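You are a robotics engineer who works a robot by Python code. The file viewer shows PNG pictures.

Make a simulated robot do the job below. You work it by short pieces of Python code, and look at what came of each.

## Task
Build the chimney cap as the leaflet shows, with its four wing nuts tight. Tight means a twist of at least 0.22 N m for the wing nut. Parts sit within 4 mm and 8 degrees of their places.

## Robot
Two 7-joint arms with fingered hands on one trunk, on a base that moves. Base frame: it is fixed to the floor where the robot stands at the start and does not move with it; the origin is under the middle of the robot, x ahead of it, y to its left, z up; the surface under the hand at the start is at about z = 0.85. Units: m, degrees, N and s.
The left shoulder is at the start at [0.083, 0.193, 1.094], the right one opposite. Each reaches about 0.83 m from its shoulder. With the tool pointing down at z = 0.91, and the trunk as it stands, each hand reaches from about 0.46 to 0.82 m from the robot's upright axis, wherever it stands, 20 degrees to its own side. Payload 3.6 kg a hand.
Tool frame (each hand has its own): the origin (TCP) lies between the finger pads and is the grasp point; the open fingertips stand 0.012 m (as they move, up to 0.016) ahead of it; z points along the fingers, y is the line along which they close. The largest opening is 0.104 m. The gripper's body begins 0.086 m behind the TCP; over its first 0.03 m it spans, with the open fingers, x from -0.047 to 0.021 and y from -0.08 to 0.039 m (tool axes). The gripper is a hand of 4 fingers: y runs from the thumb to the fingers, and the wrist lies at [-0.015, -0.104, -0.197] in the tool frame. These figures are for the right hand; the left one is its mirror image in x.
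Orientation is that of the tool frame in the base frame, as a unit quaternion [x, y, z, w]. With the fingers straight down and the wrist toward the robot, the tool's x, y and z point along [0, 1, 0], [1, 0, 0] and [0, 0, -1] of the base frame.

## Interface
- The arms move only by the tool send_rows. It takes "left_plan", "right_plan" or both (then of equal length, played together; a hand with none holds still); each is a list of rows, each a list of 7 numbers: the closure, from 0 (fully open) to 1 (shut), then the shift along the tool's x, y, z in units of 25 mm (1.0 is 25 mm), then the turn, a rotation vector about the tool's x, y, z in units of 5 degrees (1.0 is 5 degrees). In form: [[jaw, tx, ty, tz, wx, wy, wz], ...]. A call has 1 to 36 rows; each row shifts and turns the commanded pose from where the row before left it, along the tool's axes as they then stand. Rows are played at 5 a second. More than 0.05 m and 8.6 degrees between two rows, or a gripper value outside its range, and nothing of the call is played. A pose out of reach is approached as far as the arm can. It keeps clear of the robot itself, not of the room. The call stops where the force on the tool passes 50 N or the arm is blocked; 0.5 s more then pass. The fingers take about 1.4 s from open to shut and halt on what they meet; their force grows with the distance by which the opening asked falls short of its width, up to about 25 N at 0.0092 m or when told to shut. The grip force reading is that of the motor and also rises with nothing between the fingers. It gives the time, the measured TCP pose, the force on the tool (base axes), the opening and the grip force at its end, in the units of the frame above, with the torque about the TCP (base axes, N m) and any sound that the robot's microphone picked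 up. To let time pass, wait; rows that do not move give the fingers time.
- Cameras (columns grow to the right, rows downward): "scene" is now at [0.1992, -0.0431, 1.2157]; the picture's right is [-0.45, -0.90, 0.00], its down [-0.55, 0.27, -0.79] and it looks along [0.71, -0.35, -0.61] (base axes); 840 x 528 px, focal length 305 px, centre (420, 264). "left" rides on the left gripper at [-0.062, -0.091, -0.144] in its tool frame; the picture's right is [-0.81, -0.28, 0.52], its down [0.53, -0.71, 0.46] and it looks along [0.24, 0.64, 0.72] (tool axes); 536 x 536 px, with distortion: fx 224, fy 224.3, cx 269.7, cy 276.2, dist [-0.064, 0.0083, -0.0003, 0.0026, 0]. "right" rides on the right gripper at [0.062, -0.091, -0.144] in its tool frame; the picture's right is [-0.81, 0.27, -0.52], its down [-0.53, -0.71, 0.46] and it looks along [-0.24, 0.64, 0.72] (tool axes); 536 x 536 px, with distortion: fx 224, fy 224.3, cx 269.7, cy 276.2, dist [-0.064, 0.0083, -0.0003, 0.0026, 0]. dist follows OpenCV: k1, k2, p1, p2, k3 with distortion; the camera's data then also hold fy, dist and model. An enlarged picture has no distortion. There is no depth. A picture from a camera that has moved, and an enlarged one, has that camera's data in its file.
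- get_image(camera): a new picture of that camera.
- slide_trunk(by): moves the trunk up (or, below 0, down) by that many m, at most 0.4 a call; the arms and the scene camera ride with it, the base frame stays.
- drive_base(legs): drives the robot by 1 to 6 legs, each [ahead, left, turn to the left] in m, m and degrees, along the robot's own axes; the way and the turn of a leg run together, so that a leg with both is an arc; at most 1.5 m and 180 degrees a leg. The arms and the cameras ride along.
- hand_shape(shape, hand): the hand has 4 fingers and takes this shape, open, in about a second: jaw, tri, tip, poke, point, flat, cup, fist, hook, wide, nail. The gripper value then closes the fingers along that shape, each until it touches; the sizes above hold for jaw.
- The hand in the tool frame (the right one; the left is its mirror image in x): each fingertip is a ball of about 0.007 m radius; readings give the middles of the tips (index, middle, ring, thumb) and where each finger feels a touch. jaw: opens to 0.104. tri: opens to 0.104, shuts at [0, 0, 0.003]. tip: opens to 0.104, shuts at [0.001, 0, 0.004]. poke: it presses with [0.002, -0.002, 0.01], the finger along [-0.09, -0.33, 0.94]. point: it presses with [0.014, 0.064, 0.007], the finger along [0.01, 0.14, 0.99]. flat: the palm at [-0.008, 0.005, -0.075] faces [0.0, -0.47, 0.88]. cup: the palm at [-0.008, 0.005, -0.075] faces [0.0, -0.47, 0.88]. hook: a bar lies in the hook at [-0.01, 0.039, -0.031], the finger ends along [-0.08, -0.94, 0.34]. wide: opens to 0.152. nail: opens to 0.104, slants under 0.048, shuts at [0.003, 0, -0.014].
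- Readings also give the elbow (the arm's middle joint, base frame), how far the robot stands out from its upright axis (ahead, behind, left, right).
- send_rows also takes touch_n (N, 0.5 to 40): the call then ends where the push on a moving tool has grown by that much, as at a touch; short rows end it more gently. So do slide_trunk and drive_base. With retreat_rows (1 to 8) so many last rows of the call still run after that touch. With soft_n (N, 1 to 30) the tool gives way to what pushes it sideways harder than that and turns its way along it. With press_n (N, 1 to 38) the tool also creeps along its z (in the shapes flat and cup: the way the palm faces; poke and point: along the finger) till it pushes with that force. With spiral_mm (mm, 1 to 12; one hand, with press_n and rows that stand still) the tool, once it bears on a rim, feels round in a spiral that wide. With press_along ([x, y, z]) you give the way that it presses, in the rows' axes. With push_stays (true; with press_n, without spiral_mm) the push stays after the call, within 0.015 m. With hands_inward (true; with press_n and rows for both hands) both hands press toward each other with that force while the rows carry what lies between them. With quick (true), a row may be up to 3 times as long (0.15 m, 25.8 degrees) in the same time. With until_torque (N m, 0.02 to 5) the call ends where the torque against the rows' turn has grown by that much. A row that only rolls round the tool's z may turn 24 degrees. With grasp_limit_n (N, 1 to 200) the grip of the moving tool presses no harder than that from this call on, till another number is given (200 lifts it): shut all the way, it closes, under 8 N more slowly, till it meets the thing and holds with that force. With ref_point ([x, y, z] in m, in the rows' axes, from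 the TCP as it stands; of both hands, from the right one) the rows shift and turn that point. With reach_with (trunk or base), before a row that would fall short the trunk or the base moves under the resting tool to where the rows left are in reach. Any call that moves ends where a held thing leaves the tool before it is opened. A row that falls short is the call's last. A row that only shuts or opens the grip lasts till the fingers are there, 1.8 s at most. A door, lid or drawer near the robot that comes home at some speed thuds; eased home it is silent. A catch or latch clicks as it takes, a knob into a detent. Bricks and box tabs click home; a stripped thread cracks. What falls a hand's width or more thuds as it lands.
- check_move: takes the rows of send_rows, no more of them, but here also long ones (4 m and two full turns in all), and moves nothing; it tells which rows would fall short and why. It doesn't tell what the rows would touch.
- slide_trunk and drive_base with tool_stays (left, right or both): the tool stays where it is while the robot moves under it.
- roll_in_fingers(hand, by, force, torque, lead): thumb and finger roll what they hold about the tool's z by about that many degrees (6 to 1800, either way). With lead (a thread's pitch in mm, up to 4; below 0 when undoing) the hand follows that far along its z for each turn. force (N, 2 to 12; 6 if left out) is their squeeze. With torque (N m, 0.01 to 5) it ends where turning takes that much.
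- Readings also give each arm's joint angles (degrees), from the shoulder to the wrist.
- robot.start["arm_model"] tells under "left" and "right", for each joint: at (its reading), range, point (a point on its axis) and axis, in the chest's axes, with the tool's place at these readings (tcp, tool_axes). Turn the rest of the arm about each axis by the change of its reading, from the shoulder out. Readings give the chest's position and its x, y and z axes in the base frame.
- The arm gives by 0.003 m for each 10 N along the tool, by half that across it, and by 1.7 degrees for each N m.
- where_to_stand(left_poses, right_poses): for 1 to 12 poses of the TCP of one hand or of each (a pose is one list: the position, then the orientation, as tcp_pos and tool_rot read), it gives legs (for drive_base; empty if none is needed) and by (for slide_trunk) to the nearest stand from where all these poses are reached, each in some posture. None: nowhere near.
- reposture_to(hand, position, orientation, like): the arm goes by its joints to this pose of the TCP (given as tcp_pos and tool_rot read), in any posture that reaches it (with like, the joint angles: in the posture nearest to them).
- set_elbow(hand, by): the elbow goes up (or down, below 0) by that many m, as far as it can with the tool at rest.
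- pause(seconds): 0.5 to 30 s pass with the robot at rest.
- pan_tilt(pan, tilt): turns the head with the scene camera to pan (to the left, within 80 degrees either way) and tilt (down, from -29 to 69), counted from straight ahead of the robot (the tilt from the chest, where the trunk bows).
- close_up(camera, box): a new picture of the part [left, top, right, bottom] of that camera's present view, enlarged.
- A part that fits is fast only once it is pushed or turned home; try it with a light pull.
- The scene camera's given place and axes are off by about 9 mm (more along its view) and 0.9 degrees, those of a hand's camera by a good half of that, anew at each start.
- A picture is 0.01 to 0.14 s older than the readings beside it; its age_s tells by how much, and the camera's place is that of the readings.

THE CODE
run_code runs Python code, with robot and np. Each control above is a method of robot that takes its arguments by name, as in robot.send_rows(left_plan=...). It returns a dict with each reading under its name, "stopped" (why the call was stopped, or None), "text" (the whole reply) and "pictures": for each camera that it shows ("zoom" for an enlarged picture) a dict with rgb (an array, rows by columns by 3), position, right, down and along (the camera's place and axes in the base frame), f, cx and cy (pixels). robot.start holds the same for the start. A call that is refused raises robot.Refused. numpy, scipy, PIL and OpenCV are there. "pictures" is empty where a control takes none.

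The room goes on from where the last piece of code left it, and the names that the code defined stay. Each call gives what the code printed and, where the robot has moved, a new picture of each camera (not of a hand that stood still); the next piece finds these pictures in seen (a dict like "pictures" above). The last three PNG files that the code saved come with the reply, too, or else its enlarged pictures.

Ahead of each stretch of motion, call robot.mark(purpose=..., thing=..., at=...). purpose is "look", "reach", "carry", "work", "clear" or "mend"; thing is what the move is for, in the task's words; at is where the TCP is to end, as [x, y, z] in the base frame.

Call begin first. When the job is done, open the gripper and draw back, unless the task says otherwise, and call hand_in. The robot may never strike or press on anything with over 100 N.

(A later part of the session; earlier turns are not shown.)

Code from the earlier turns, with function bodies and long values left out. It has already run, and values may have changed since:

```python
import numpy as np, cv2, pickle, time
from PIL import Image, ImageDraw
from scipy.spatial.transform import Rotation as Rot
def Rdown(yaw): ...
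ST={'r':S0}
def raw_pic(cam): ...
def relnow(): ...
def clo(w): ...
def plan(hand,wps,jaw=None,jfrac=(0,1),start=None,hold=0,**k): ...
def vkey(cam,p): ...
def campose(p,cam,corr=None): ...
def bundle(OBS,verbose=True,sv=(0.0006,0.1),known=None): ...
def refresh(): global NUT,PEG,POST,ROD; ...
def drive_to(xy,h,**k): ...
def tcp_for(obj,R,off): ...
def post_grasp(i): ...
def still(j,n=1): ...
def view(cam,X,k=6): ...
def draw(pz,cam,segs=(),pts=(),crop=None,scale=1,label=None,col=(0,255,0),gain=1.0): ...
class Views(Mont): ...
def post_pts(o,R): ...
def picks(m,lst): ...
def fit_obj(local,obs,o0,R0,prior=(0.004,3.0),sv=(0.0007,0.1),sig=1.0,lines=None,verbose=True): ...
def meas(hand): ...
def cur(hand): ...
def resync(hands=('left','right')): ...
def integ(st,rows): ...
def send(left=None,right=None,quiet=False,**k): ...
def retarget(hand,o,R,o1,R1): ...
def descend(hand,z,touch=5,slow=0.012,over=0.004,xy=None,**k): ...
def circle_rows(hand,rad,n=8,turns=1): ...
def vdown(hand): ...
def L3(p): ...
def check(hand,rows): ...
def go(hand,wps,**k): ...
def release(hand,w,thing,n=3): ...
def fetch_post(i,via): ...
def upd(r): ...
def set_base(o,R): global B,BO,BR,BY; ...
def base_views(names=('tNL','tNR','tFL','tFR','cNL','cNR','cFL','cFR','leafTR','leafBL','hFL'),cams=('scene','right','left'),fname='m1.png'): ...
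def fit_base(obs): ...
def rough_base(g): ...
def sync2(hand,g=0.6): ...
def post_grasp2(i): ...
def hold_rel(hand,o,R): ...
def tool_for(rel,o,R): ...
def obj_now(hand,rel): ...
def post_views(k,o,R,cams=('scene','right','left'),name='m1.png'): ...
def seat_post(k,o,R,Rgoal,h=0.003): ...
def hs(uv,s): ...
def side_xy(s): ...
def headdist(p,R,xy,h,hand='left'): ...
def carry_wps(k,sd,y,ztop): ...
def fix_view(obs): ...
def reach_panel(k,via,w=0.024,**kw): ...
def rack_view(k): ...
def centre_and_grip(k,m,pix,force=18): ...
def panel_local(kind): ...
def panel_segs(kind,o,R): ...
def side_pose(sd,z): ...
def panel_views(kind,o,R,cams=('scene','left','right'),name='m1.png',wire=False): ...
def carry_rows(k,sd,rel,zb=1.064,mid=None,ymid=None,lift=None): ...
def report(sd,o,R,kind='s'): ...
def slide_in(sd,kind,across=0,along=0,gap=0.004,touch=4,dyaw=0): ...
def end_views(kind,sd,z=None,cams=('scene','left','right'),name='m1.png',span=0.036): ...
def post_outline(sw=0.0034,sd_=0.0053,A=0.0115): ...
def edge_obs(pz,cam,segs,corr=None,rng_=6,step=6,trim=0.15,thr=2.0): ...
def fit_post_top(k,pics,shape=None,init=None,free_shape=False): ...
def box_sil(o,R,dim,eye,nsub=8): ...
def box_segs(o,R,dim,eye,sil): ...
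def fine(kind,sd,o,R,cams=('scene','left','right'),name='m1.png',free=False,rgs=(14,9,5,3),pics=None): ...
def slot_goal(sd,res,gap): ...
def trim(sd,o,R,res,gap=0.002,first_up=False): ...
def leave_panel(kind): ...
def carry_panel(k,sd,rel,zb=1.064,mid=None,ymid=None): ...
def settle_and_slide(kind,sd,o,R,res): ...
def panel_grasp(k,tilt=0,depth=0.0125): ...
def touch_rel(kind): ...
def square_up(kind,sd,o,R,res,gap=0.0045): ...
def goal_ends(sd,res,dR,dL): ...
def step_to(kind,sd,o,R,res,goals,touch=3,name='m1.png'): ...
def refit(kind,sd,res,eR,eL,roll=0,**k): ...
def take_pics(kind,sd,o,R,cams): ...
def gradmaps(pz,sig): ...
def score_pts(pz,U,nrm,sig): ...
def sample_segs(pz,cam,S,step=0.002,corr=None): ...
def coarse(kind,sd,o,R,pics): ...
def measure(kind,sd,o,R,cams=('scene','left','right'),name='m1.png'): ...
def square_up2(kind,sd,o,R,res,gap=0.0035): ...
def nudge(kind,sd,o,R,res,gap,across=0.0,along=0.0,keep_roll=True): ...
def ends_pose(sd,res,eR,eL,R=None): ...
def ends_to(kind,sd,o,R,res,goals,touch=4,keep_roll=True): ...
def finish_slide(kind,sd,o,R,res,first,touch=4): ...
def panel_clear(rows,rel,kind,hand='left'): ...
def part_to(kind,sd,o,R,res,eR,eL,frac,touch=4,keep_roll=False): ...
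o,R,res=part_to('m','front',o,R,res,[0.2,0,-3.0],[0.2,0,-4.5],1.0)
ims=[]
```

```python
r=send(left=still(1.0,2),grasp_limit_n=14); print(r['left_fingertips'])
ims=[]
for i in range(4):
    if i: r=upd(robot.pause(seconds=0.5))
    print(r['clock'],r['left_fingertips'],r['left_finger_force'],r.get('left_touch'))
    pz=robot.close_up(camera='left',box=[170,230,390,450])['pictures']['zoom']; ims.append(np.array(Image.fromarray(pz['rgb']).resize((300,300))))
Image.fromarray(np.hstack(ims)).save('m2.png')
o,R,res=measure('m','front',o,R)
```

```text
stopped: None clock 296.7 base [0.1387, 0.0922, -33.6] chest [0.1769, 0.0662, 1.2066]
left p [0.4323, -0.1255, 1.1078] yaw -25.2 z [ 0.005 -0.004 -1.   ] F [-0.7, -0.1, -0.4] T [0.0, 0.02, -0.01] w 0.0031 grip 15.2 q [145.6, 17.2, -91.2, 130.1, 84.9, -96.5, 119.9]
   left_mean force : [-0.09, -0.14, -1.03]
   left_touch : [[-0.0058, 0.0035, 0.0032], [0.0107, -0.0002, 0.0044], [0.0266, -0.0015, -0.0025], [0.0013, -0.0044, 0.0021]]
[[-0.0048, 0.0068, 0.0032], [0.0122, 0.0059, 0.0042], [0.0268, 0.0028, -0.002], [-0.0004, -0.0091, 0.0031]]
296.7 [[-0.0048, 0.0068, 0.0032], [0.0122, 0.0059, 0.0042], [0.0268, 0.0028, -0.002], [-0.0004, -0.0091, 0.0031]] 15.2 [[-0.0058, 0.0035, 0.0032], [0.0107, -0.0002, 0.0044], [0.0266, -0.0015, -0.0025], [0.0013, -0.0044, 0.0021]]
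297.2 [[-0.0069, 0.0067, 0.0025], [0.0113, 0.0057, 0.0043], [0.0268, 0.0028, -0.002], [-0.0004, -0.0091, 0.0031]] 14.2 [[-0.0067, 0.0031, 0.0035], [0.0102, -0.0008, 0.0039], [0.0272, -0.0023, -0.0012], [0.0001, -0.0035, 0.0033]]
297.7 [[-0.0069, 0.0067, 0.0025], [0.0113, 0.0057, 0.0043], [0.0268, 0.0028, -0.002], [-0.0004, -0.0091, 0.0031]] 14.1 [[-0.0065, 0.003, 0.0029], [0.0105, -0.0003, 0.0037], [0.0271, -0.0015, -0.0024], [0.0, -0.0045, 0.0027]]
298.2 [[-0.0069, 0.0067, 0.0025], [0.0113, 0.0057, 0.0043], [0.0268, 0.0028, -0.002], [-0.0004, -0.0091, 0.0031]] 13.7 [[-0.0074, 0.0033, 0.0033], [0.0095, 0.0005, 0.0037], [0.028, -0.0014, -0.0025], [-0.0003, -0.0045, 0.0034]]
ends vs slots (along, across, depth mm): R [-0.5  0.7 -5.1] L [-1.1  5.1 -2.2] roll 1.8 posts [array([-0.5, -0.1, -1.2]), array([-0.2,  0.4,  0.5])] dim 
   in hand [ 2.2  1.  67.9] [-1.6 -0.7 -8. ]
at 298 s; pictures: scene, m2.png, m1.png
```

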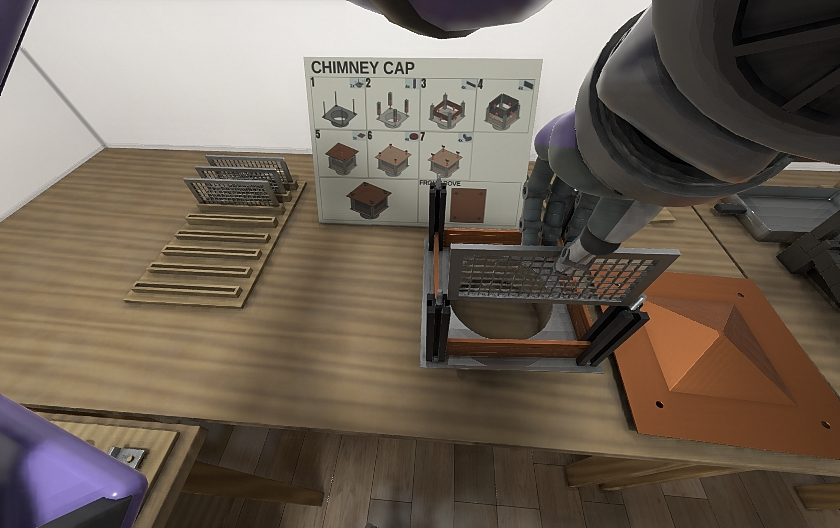

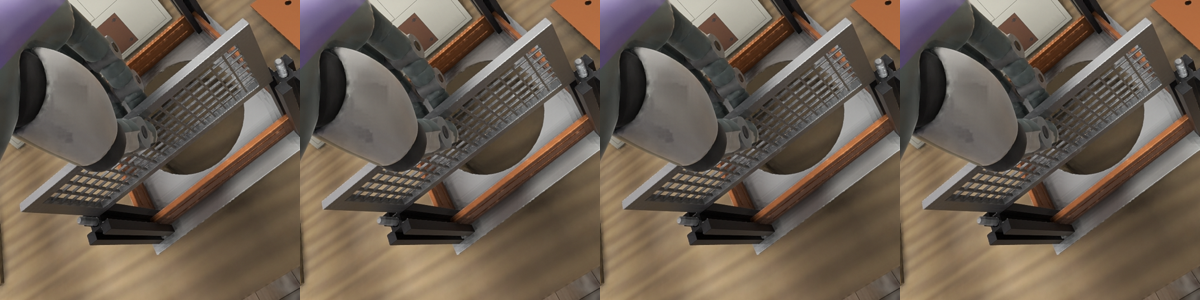

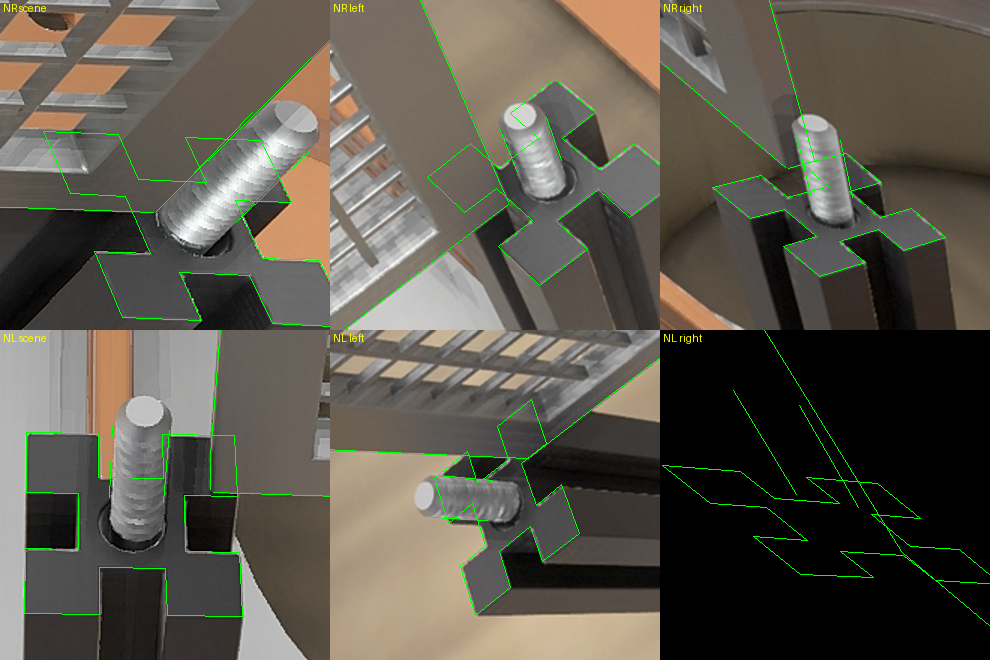

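```python
o,R,res=part_to('m','front',o,R,res,[0.2,0,-2.2],[0.2,0,-3.5],1.0)
```

```text
stopped: None clock 299.6 base [0.1387, 0.0922, -33.6] chest [0.1769, 0.0662, 1.2066]
left p [0.4309, -0.126, 1.1063] yaw -23.8 z [-0.019  0.026 -0.999] F [0.3, 0.7, -1.7] T [0.0, -0.03, -0.04] w 0.0042 grip 14.3 q [145.3, 16.5, -91.1, 128.3, 87.0, -97.1, 119.4]
   left_mean force : [-0.09, -0.07, -1.05]
   left_touch : [[-0.0071, 0.0031, 0.003], [0.0102, 0.0001, 0.0041], [0.0258, -0.0017, -0.0014], [0.0, -0.0038, 0.0015]]
[[-0.0068, 0.0086, 0.0031], [0.0113, 0.0057, 0.0043], [0.0268, 0.0028, -0.002], [-0.0004, -0.0094, 0.0018]]
ends vs slots (along, across, depth mm): R [ 2.3  0.6 -0.3] L [ 1.9 -2.1 -4.6] roll 0.0 posts [array([-0.4, -0.1, -1.2]), array([-0.2,  0.2,  0.5])] dim 
   in hand [ 4.3  0.5 67.7] [-1.5  0.4 -9. ]
at 300 s; pictures: scene, m1.png
```

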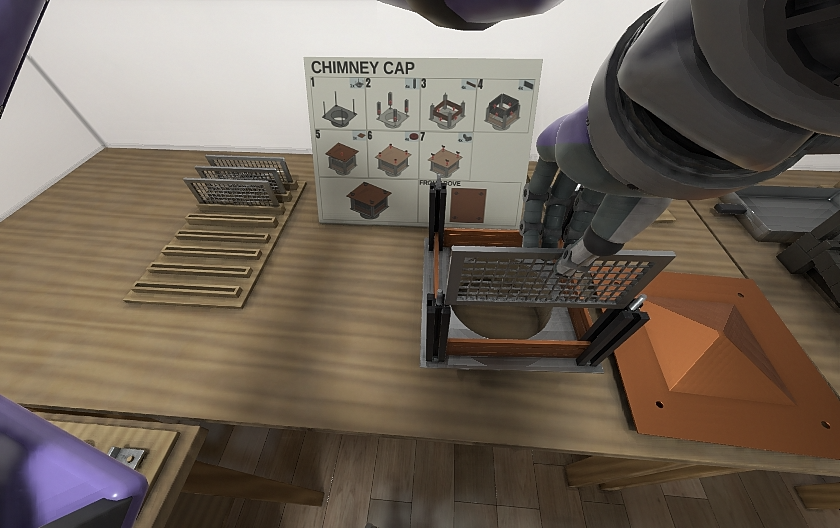

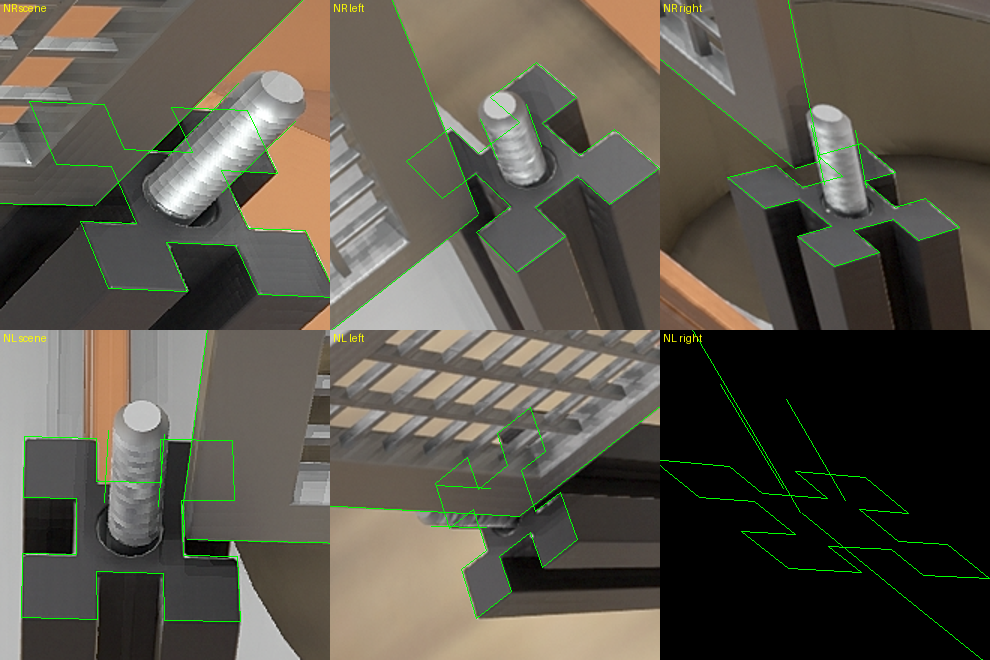

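```python
robot.mark(purpose='work',thing='mesh panel',at=L3(cur('left')[0]-[0,0,0.082]))
o,R,res=part_to('m','front',o,R,res,[0.7,0.0,3.0],[0.4,0,-2.5],1.0)
```

```text
stopped: None clock 300.7 base [0.1387, 0.0922, -33.6] chest [0.1769, 0.0662, 1.2066]
left p [0.4317, -0.1287, 1.1048] yaw -24.3 z [-0.014  0.036 -0.999] F [-0.4, -0.6, -0.7] T [-0.01, -0.01, 0.01] w 0.0042 grip 13.9 q [145.0, 16.1, -91.4, 127.5, 86.6, -97.0, 118.3]
   left_mean force : [-0.16, -0.27, -1.08]
   left_touch : [[-0.0073, 0.0032, 0.0035], [0.0099, 0.0, 0.0039], [0.0266, -0.0025, -0.0024], [-0.0002, -0.0039, 0.0024]]
[[-0.0068, 0.0086, 0.0031], [0.0113, 0.0057, 0.0043], [0.0268, 0.0028, -0.002], [-0.0004, -0.0094, 0.0018]]
ends vs slots (along, across, depth mm): R [0.3 0.8 2. ] L [-0.2  0.6 -3.4] roll -0.3 posts [array([-0.2,  0.1, -1.1]), array([-0.1,  0.4,  0.4])] dim 
   in hand [ 4.1  0.4 68. ] [-1.   0.  -8.8]
at 301 s; pictures: scene, m1.png
```

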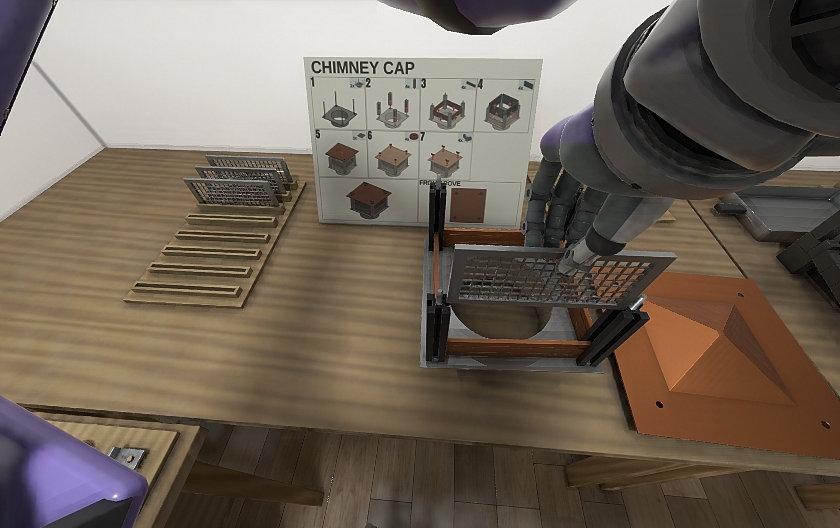

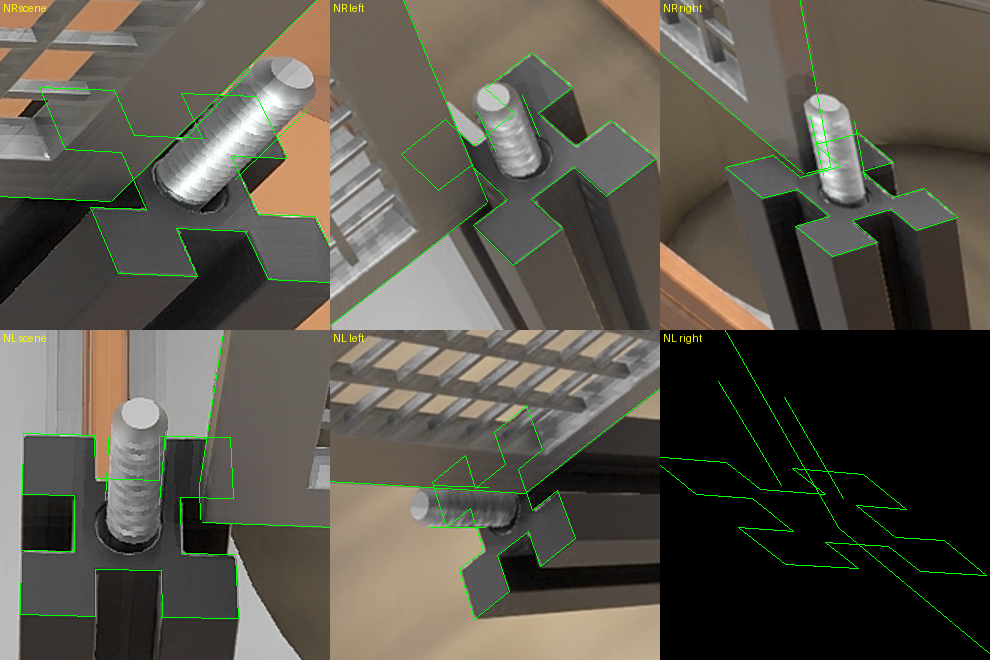

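```python
zs=finish_slide('m','front',o,R,res,[([0.4,0.3,7.0],[-0.1,0.1,2.5])])
```

```text
stopped: stopped in row 26 (left hand): the force on the tool changed by as much as was asked; the commanded pose now lies on the row's line, as far along as the tool got clock 306.5 base [0.1387, 0.0922, -33.6] chest [0.1757, 0.069, 1.2127]
left p [0.4306, -0.1267, 1.0256] yaw -24.9 z [-0.021  0.01  -1.   ] F [1.3, -0.1, 1.6] T [-0.04, 0.03, -0.04] w 0.0021 grip 13.7 q [136.5, 14.1, -101.9, 133.1, 72.5, -92.7, 127.9]
   left_touch : [[-0.0059, 0.0042, 0.0022], [0.0096, 0.0006, 0.004], [0.0258, -0.0028, -0.0026], [0.0018, -0.004, 0.0028]]
   stopped in row 26 (left hand) : the force on the tool changed by as much as was asked; the commanded pose now lies on the row's line, as far along as the tool got
above seat 0.0016 elbow [0.5653, 0.0958, 1.3099]
at 307 s; pictures: scene, left
```

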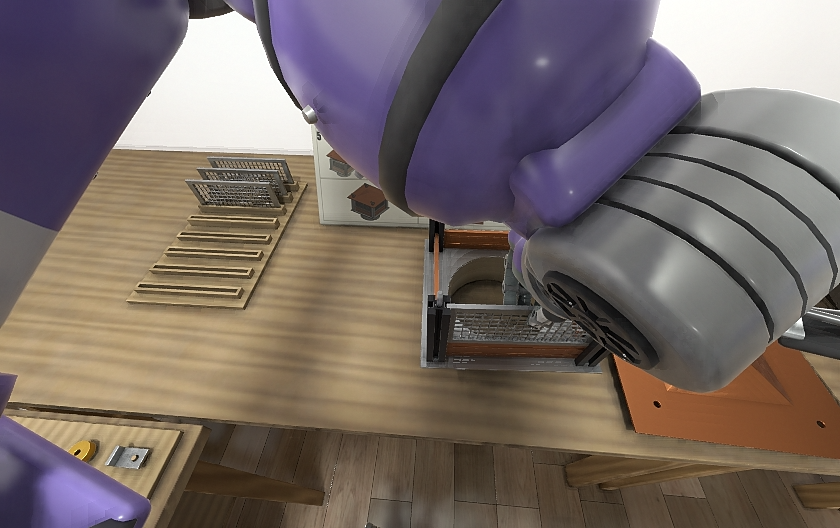

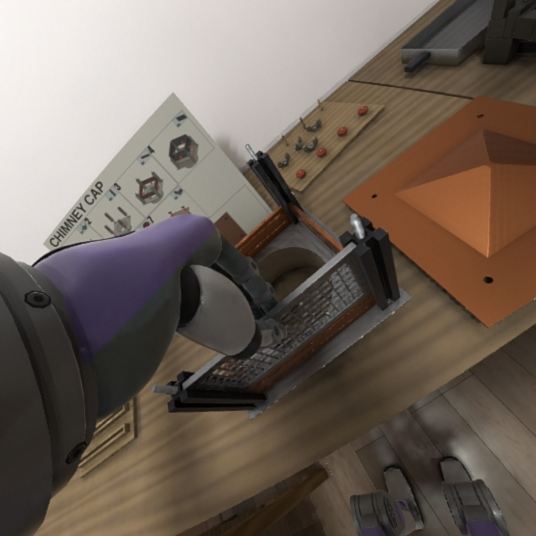

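```python
p,Rt=cur('left'); robot.mark(purpose='clear',thing='mesh panel',at=L3(np.r_[p[:2],1.10]))
send(left=still(clo(0.022)),quiet=True); print('touch after opening',ST['r'].get('left_touch'))
via=[(np.r_[p[:2]+[0.004,0],1.105],Rt),((0.64,0.04,1.115),Rdown(-32))]
g,Rg=reach_panel('m2',via,w=0.019,tilt=2,depth=0.013)
m=rack_view('m2')
```

```text
touch after opening None
stopped: None clock 314.3 base [0.1387, 0.0922, -33.6] chest [0.1767, 0.0659, 1.2073]
left p [0.8962, 0.2796, 0.9303] yaw -19.2 z [ 0.035 -0.012 -0.999] F [0.5, 0.5, -0.5] T [0.0, 0.0, 0.0] w 0.0187 grip 0.1 q [114.1, 81.0, -102.9, 73.8, 86.7, -37.4, 11.0]
aim [0.8964 0.28   0.9301] [[-0.0059, 0.017, 0.0037], [0.0117, 0.0175, 0.0037], [0.0275, 0.0169, 0.0001], [-0.0001, -0.0184, 0.0034]]
at 314 s; pictures: scene, left, m1.png
```

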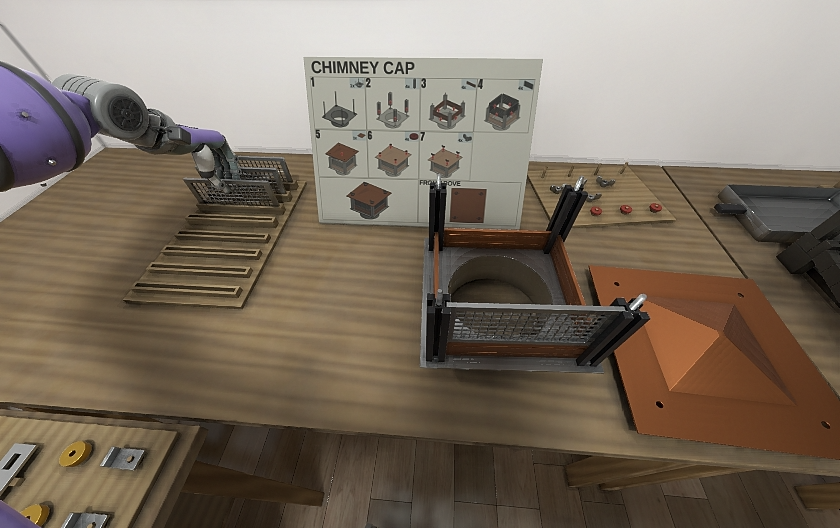

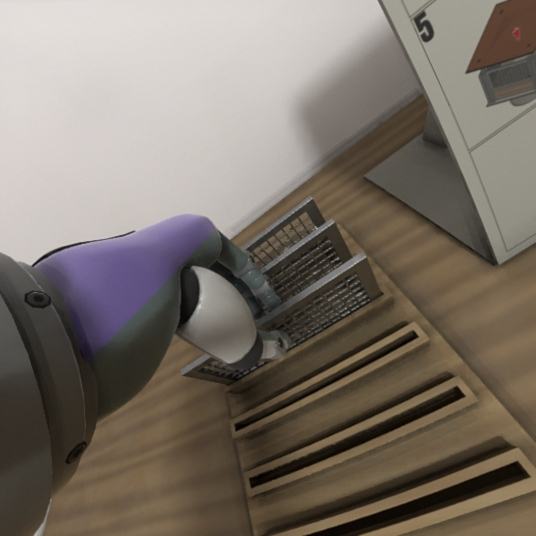

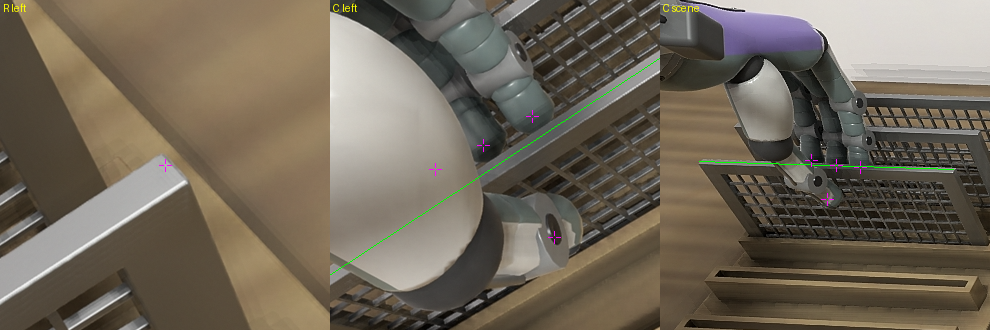

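```python
r=send(left=still(0.86)+still(0.91)+still(1.0,2),grasp_limit_n=14); print(r['left_fingertips'])
assert r['left_finger_force']>8 and r['left_touch'] is not None
Rr=Rot.from_euler('xz',[1,-7],degrees=True).as_matrix()
rel=(np.array([0.003,0.0,0.002])+Rr@np.array([0,0,0.066]),Rr)
rows,t=carry_rows('m2','left',rel,1.066,(0.69,0.14,1.15),-66)
print(len(rows),t,robot.check_move(left_plan=rows[:36])['text'][:100]); cl=panel_clear(rows,rel,'m'); print(cl)
assert cl[0].min()>=9 and cl[1].min()>30
r=carry_panel('m2','left',rel,zb=1.066,mid=(0.69,0.14,1.15),ymid=-66)
o,R=obj_now('left',rel)
o,R,res=measure('m','left',o,R)
```

```text
stopped: None clock 316.1 base [0.1387, 0.0922, -33.6] chest [0.1767, 0.0659, 1.2073]
left p [0.8961, 0.2796, 0.9302] yaw -19.4 z [ 0.035 -0.012 -0.999] F [-0.4, -0.2, -1.2] T [0.0, -0.02, -0.03] w 0.0091 grip 13.8 q [114.1, 81.1, -102.9, 73.9, 86.8, -37.4, 10.9]
   left_mean force : [-0.02, 0.06, -0.24]
   left_touch : [[-0.0052, 0.004, 0.0028], [0.0116, 0.0044, 0.0021], [0.0282, 0.0033, -0.0003], [-0.0002, -0.0025, 0.0015]]
[[-0.0048, 0.0095, 0.0025], [0.0113, 0.0106, 0.0024], [0.0287, 0.0077, 0.0014], [0.0003, -0.0074, 0.0009]]
24 [ 0.5466 -0.0557  1.134 ] every row is in reach
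left fingertips at the last pose, as now bent (base frame): [[0.539, -0.063, 1
[[366 366 366 364 346 312 278 246 219 197 182 172 163 138 114  91  69  48  25  13  12  12  12  12]
 [ 91  93  95  99 103 116 143 168 184 187 185 187 193 198 203 209 217 224 229 233 235 235 235 235]]
stopped: None clock 321.4 base [0.1387, 0.0922, -33.6] chest [0.1777, 0.0672, 1.209]
left p [0.5487, -0.0563, 1.1337] yaw -112.6 z [-0.005 -0.015 -1.   ] F [0.0, 0.5, -0.2] T [-0.02, -0.03, -0.03] w 0.0067 grip 13.9 q [131.5, 56.6, -85.5, 113.9, 118.8, -66.9, -20.9]
   left_mean force : [0.18, -0.09, -1.3]
   left_touch : [[-0.0057, 0.0039, 0.0034], [0.0095, 0.0029, 0.0008], [0.0271, 0.0013, -0.0011], [-0.0001, -0.0026, 0.0016]]
[[-0.0054, 0.008, 0.0045], [0.0098, 0.0094, 0.0021], [0.0274, 0.0067, 0.0003], [0.0, -0.0073, 0.0017]] [0.5875, 0.3171, 1.261]
ends vs slots (along, across, depth mm): R [  6.   -5.3 -24.7] L [  5.4   2.1 -30.8] roll -3.4 posts [array([-0. ,  0.3, -0.4]), array([ 0.4,  0.3, -0.2])] dim 
   in hand [ 6.3 -3.4 69.6] [ 4.5  1.8 -4.6]
at 321 s; pictures: scene, left, m1.png
```

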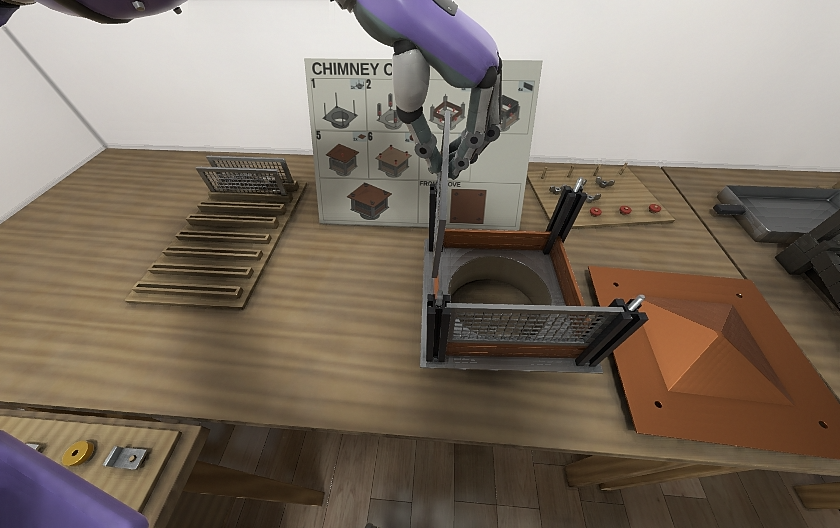

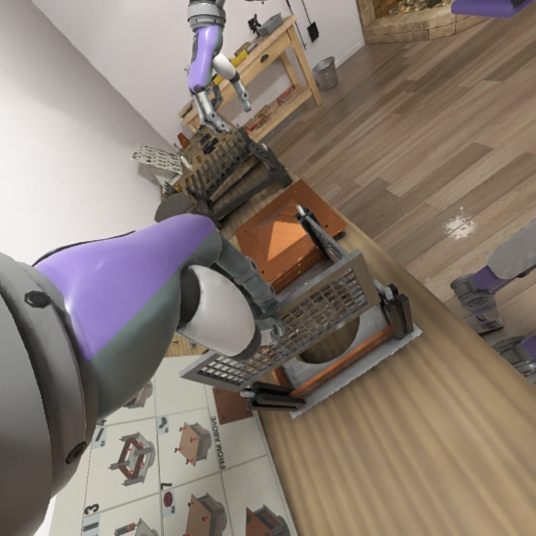

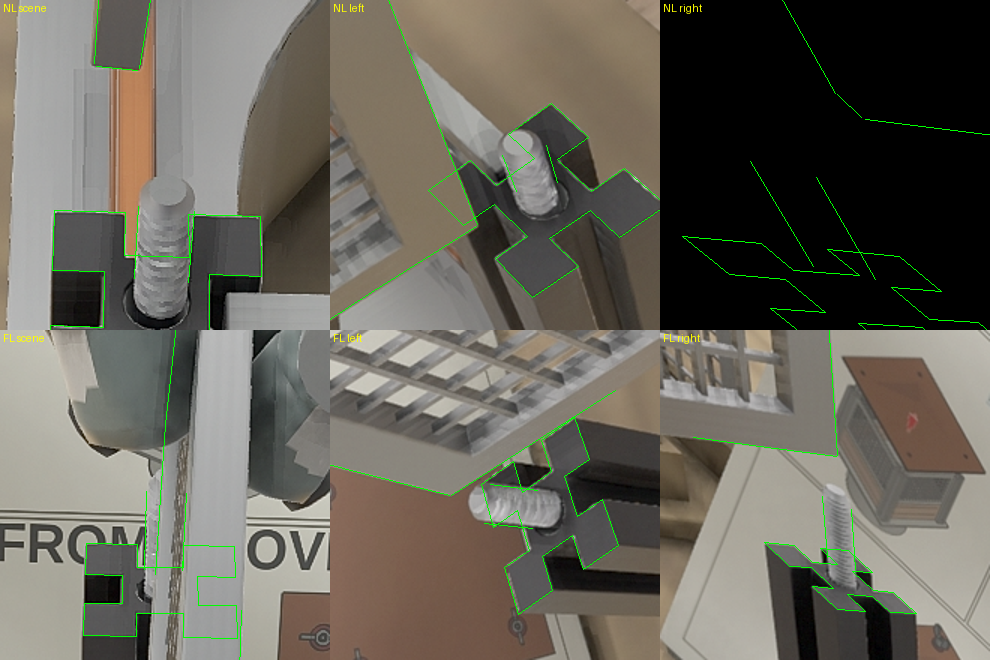

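```python
def approach(kind,sd,o,R,res,eR=(0,0,-3.5),eL=(0,0,-5.0)):
    h=-min(res['R'][2],res['L'][2])*1000; h0=max(min(h-3,25),8)
    Ta=retarget('left',o,R,*ends_pose(sd,res,[0,0,-h0],[0,0,-h0])); og,Rg=ends_pose(sd,res,eR,eL); Tb=retarget('left',o,R,og,Rg)
    r=go('left',[Ta,Tb],v=0.006,w=1.6,acc=0.004,blend=0.003,hold=2); print(r['left_fingertips'])
    return measure(kind,sd,og,Rg)
o,R,res=approach('m','left',o,R,res)
```

```text
stopped: None clock 323.4 base [0.1387, 0.0922, -33.6] chest [0.1778, 0.0672, 1.209]
left p [0.545, -0.0539, 1.1119] yaw -110.2 z [-0.05  -0.064 -0.997] F [0.3, -0.2, -1.3] T [0.0, 0.0, 0.03] w 0.0044 grip 13.9 q [127.4, 60.5, -85.6, 117.5, 117.2, -61.4, -20.3]
   left_mean force : [-0.12, 0.65, -0.69]
   left_touch : [[-0.0072, 0.0037, 0.0023], [0.0103, 0.0023, 0.0012], [0.0274, 0.0028, -0.0006], [-0.0008, -0.0019, 0.003]]
[[-0.007, 0.0082, 0.0041], [0.0115, 0.0093, 0.0032], [0.027, 0.0082, -0.0002], [0.0, -0.0073, 0.0017]]
ends vs slots (along, across, depth mm): R [-1.7 -4.1 -9.9] L [-1.8  2.7 -9.4] roll -1.2 posts [array([ 0. ,  0.4, -0.5]), array([0.2, 0.9, 0.3])] dim 
   in hand [ 4.9 -5.  65.7] [ 5.6  1.3 -2.6]
at 323 s; pictures: scene, left, m1.png
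```

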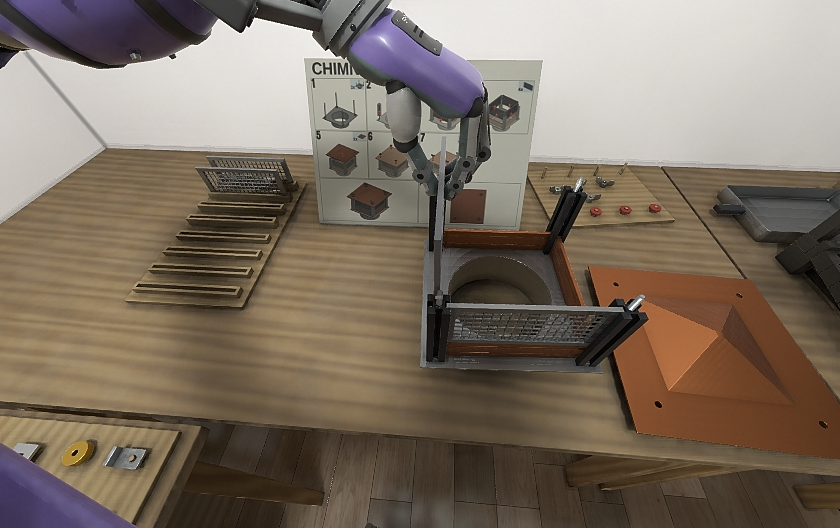

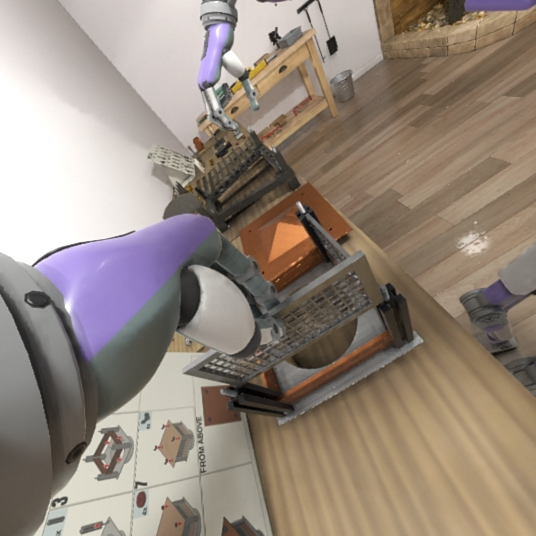

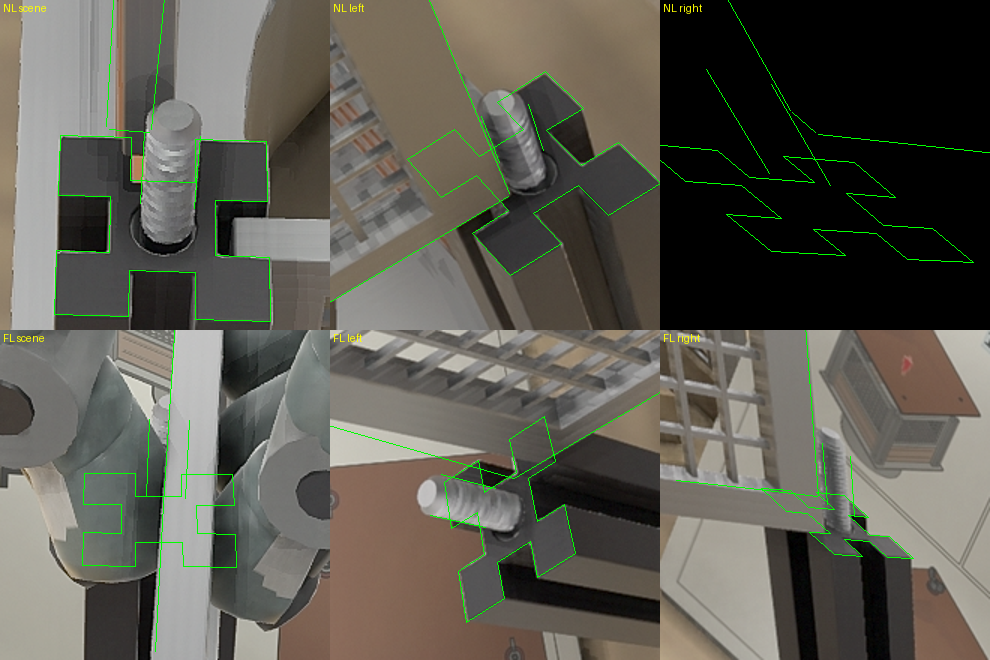

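```python
o,R,res=refit('m','left',res,[-0.5,-1.3,-3.5],[-1,5.5,-3.0],roll=0,rgs=(14,9,5,3))
rel=hold_rel('left',o,R); print('   in hand',np.round(rel[0]*1000,1),np.round(np.degrees(Rot.from_matrix(rel[1]).as_rotvec()),1))
```

```text
ends vs slots (along, across, depth mm): R [-2.8 -2.3 -6.5] L [-3.1  6.2 -2.5] roll 1.6 posts [array([ 0.1,  0.3, -0.4]), array([ 0.4,  0.6, -0.1])] dim 
   in hand [ 4.2 -2.6 71.1] [ 2.7  0.2 -2. ]
at 323 s; pictures: m1.png
```

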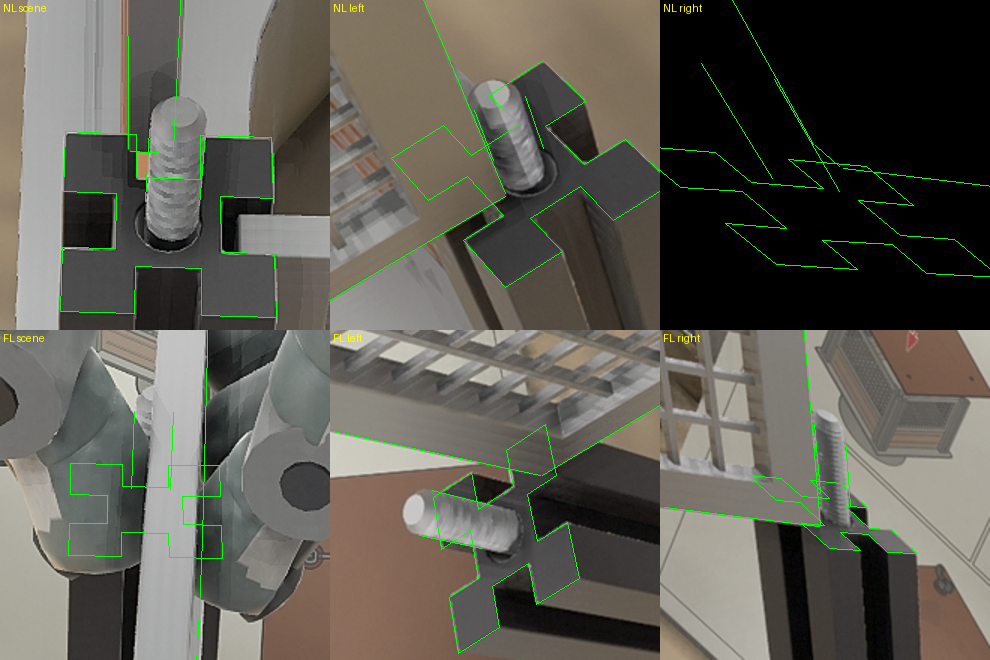

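```python
o,R,res=part_to('m','left',o,R,res,[0,0,-3.0],[0,0,-4.0],0.9)
```

```text
stopped: None clock 325.0 base [0.1387, 0.0922, -33.6] chest [0.1778, 0.0671, 1.209]
left p [0.544, -0.0536, 1.1105] yaw -107.6 z [-0.015 -0.056 -0.998] F [0.3, 0.0, -0.1] T [-0.05, 0.0, -0.01] w 0.0048 grip 14.4 q [128.7, 60.7, -86.3, 119.9, 113.2, -60.7, -15.1]
   left_mean force : [0.0, -0.18, -0.6]
   left_touch : [[-0.0071, 0.0041, 0.0033], [0.0105, 0.0031, 0.0023], [0.0266, 0.003, 0.0002], [-0.0006, -0.0024, 0.0017]]
[[-0.007, 0.0082, 0.0041], [0.0115, 0.0093, 0.0032], [0.0278, 0.0088, 0.0002], [0.0, -0.0073, 0.0017]]
ends vs slots (along, across, depth mm): R [-1.5  0.7 -3. ] L [-1.9  0.5 -3.5] roll 0.4 posts [array([-0.1,  0.4, -0.4]), array([ 0.2,  0.3, -0.1])] dim 
   in hand [ 4.2 -2.3 71. ] [ 3.  0. -2.]
at 325 s; pictures: scene, m1.png
```

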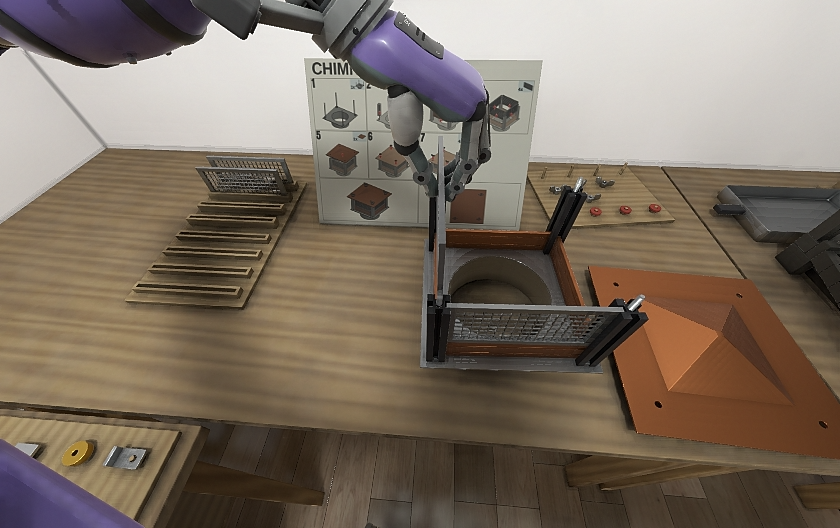

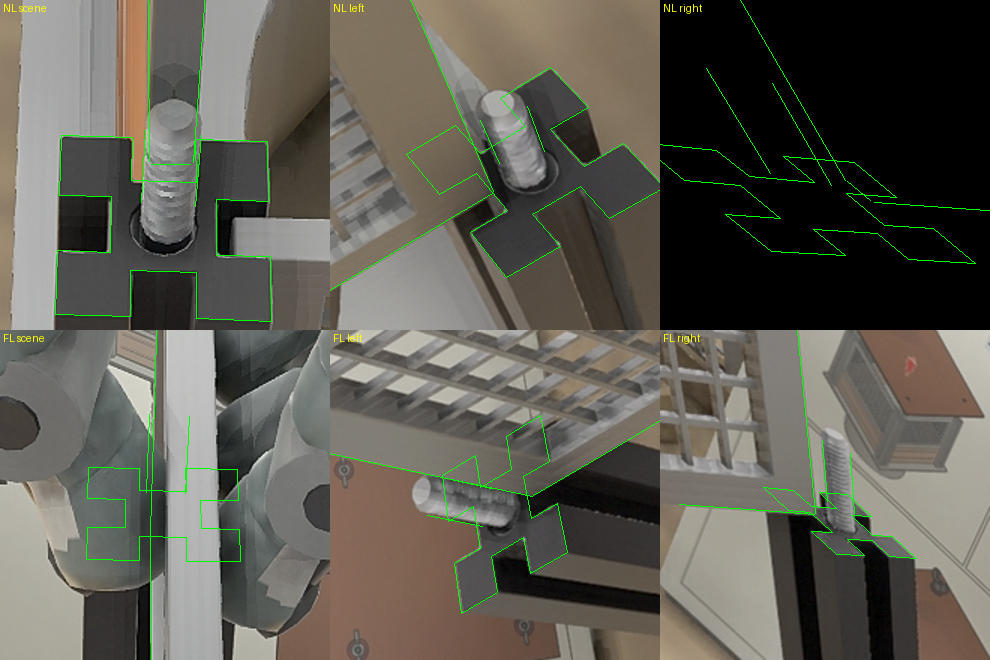

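```python
robot.mark(purpose='work',thing='mesh panel',at=L3(cur('left')[0]-[0,0,0.083]))
o,R,res=ends_to('m','left',o,R,res,[([0.5,0.1,-2.0],[0.2,0.0,-3.2]),([0.5,0.1,2.5],[0.2,0.0,-1.8])])
```

```text
stopped: None clock 326.4 base [0.1387, 0.0922, -33.6] chest [0.1778, 0.0671, 1.209]
left p [0.548, -0.0535, 1.1068] yaw -107.8 z [ 0.009 -0.062 -0.998] F [0.0, -0.5, -1.5] T [-0.02, -0.02, -0.05] w 0.0065 grip 14.4 q [128.5, 61.0, -86.5, 120.6, 111.7, -60.1, -15.0]
   left_touch : [[-0.0068, 0.0044, 0.003], [0.0102, 0.0025, 0.0014], [0.0278, 0.0031, -0.0001], [-0.0004, -0.0019, 0.0023]]
ends vs slots (along, across, depth mm): R [ 1.  -1.1  0.4] L [ 0.5 -1.5 -2.1] roll -0.9 posts [array([-0.3,  0.4, -0.4]), array([0.2, 0.4, 0.3])] dim 
   in hand [ 1.1 -2.8 69.7] [ 4.2 -0.7 -2.2]
at 326 s; pictures: scene, m1.png
```

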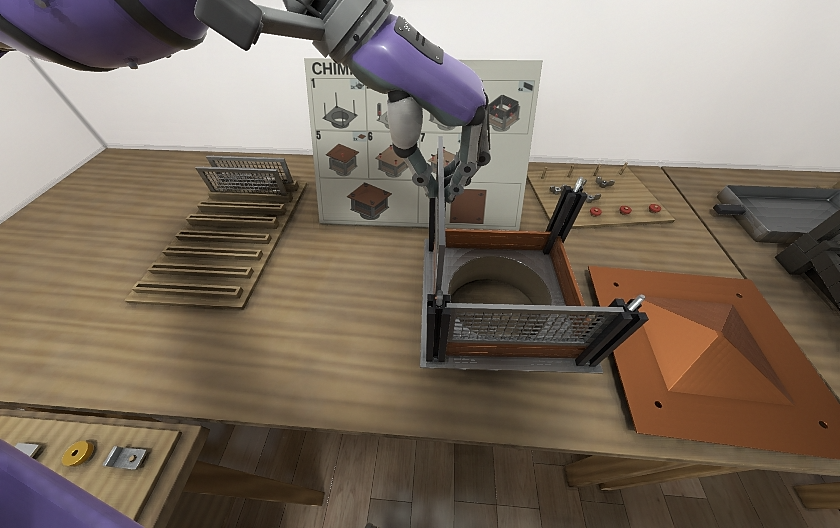

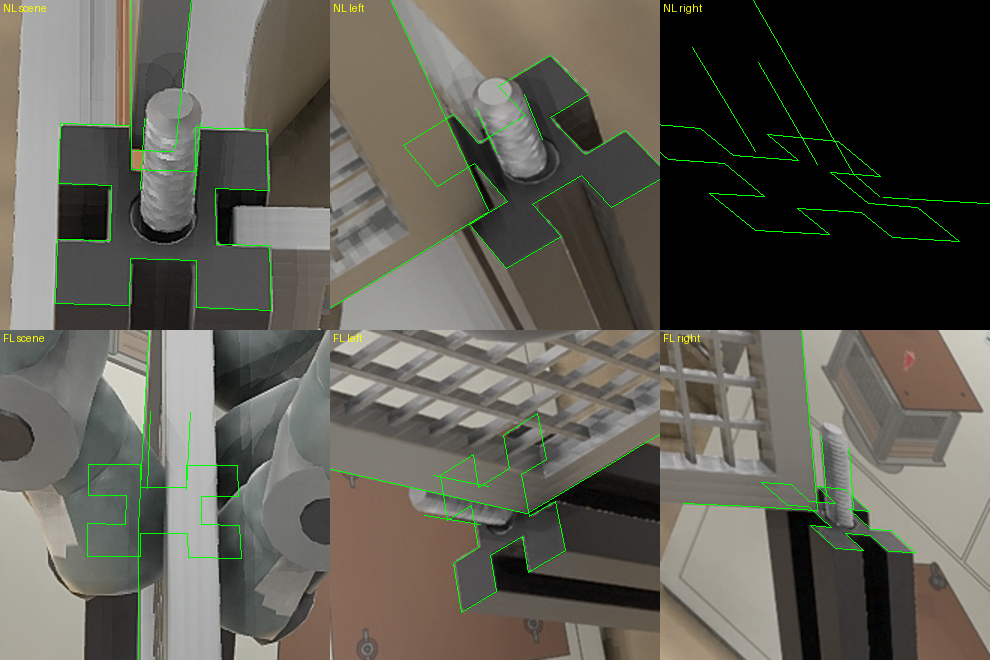

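```python
o,R,res=ends_to('m','left',o,R,res,[([0.6,0.1,0.2],[0.2,0.0,-2.3]),([0.6,0.1,2.0],[0.2,0.0,-0.8])])
```

```text
stopped: None clock 327.6 base [0.1387, 0.0922, -33.6] chest [0.1778, 0.0671, 1.209]
left p [0.5452, -0.0549, 1.1051] yaw -107.8 z [ 0.009 -0.062 -0.998] F [-0.1, 0.2, -0.9] T [-0.01, 0.02, 0.05] w 0.0065 grip 13.9 q [128.3, 60.8, -86.6, 120.9, 111.2, -59.8, -14.6]
   left_touch : [[-0.0072, 0.0038, 0.0026], [0.0103, 0.0033, 0.0019], [0.0283, 0.0034, -0.0001], [0.0005, -0.0015, 0.0018]]
ends vs slots (along, across, depth mm): R [-0.5  0.6  2.3] L [-0.9  0.4 -0.1] roll -0.8 posts [array([ 0. ,  0.3, -0.4]), array([ 0.3,  0.1, -0.3])] dim 
   in hand [ 2.2 -3.1 70. ] [ 4.1 -0.7 -2.1]
at 328 s; pictures: scene, m1.png
```

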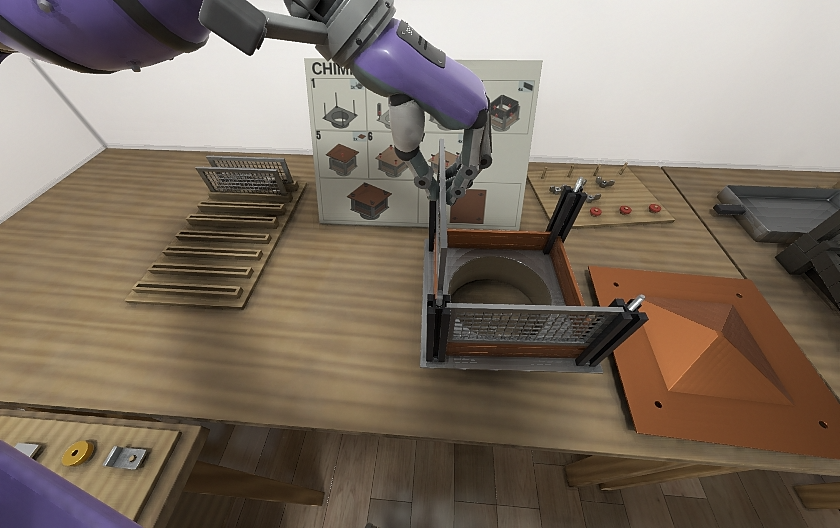

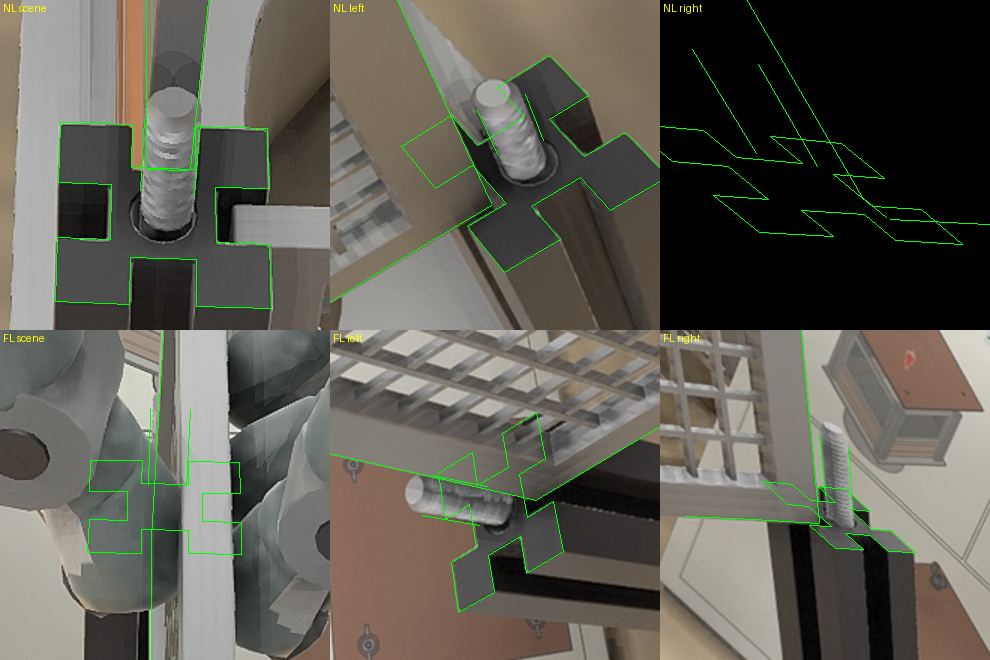

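```python
zs=finish_slide('m','left',o,R,res,[([-0.2,0.4,5.8],[-0.6,0.2,3.4])])
```

```text
stopped: stopped in row 25 (left hand): the force on the tool changed by as much as was asked; the commanded pose now lies on the row's line, as far along as the tool got clock 333.1 base [0.1387, 0.0922, -33.6] chest [0.1756, 0.068, 1.2101]
left p [0.5452, -0.0526, 1.027] yaw -108.1 z [-0.005 -0.072 -0.997] F [0.2, 0.9, 0.4] T [0.01, 0.02, -0.01] w 0.0064 grip 13.7 q [118.6, 62.9, -91.5, 123.2, 103.0, -50.5, -18.1]
   left_touch : [[-0.0044, 0.0033, 0.0038], [0.0094, 0.0027, 0.0016], [0.027, 0.0023, 0.0001], [-0.0001, -0.0022, 0.0017]]
   stopped in row 25 (left hand) : the force on the tool changed by as much as was asked; the commanded pose now lies on the row's line, as far along as the tool got
above seat 0.0008 elbow [0.5849, 0.3457, 1.2117]
at 333 s; pictures: scene, left
```

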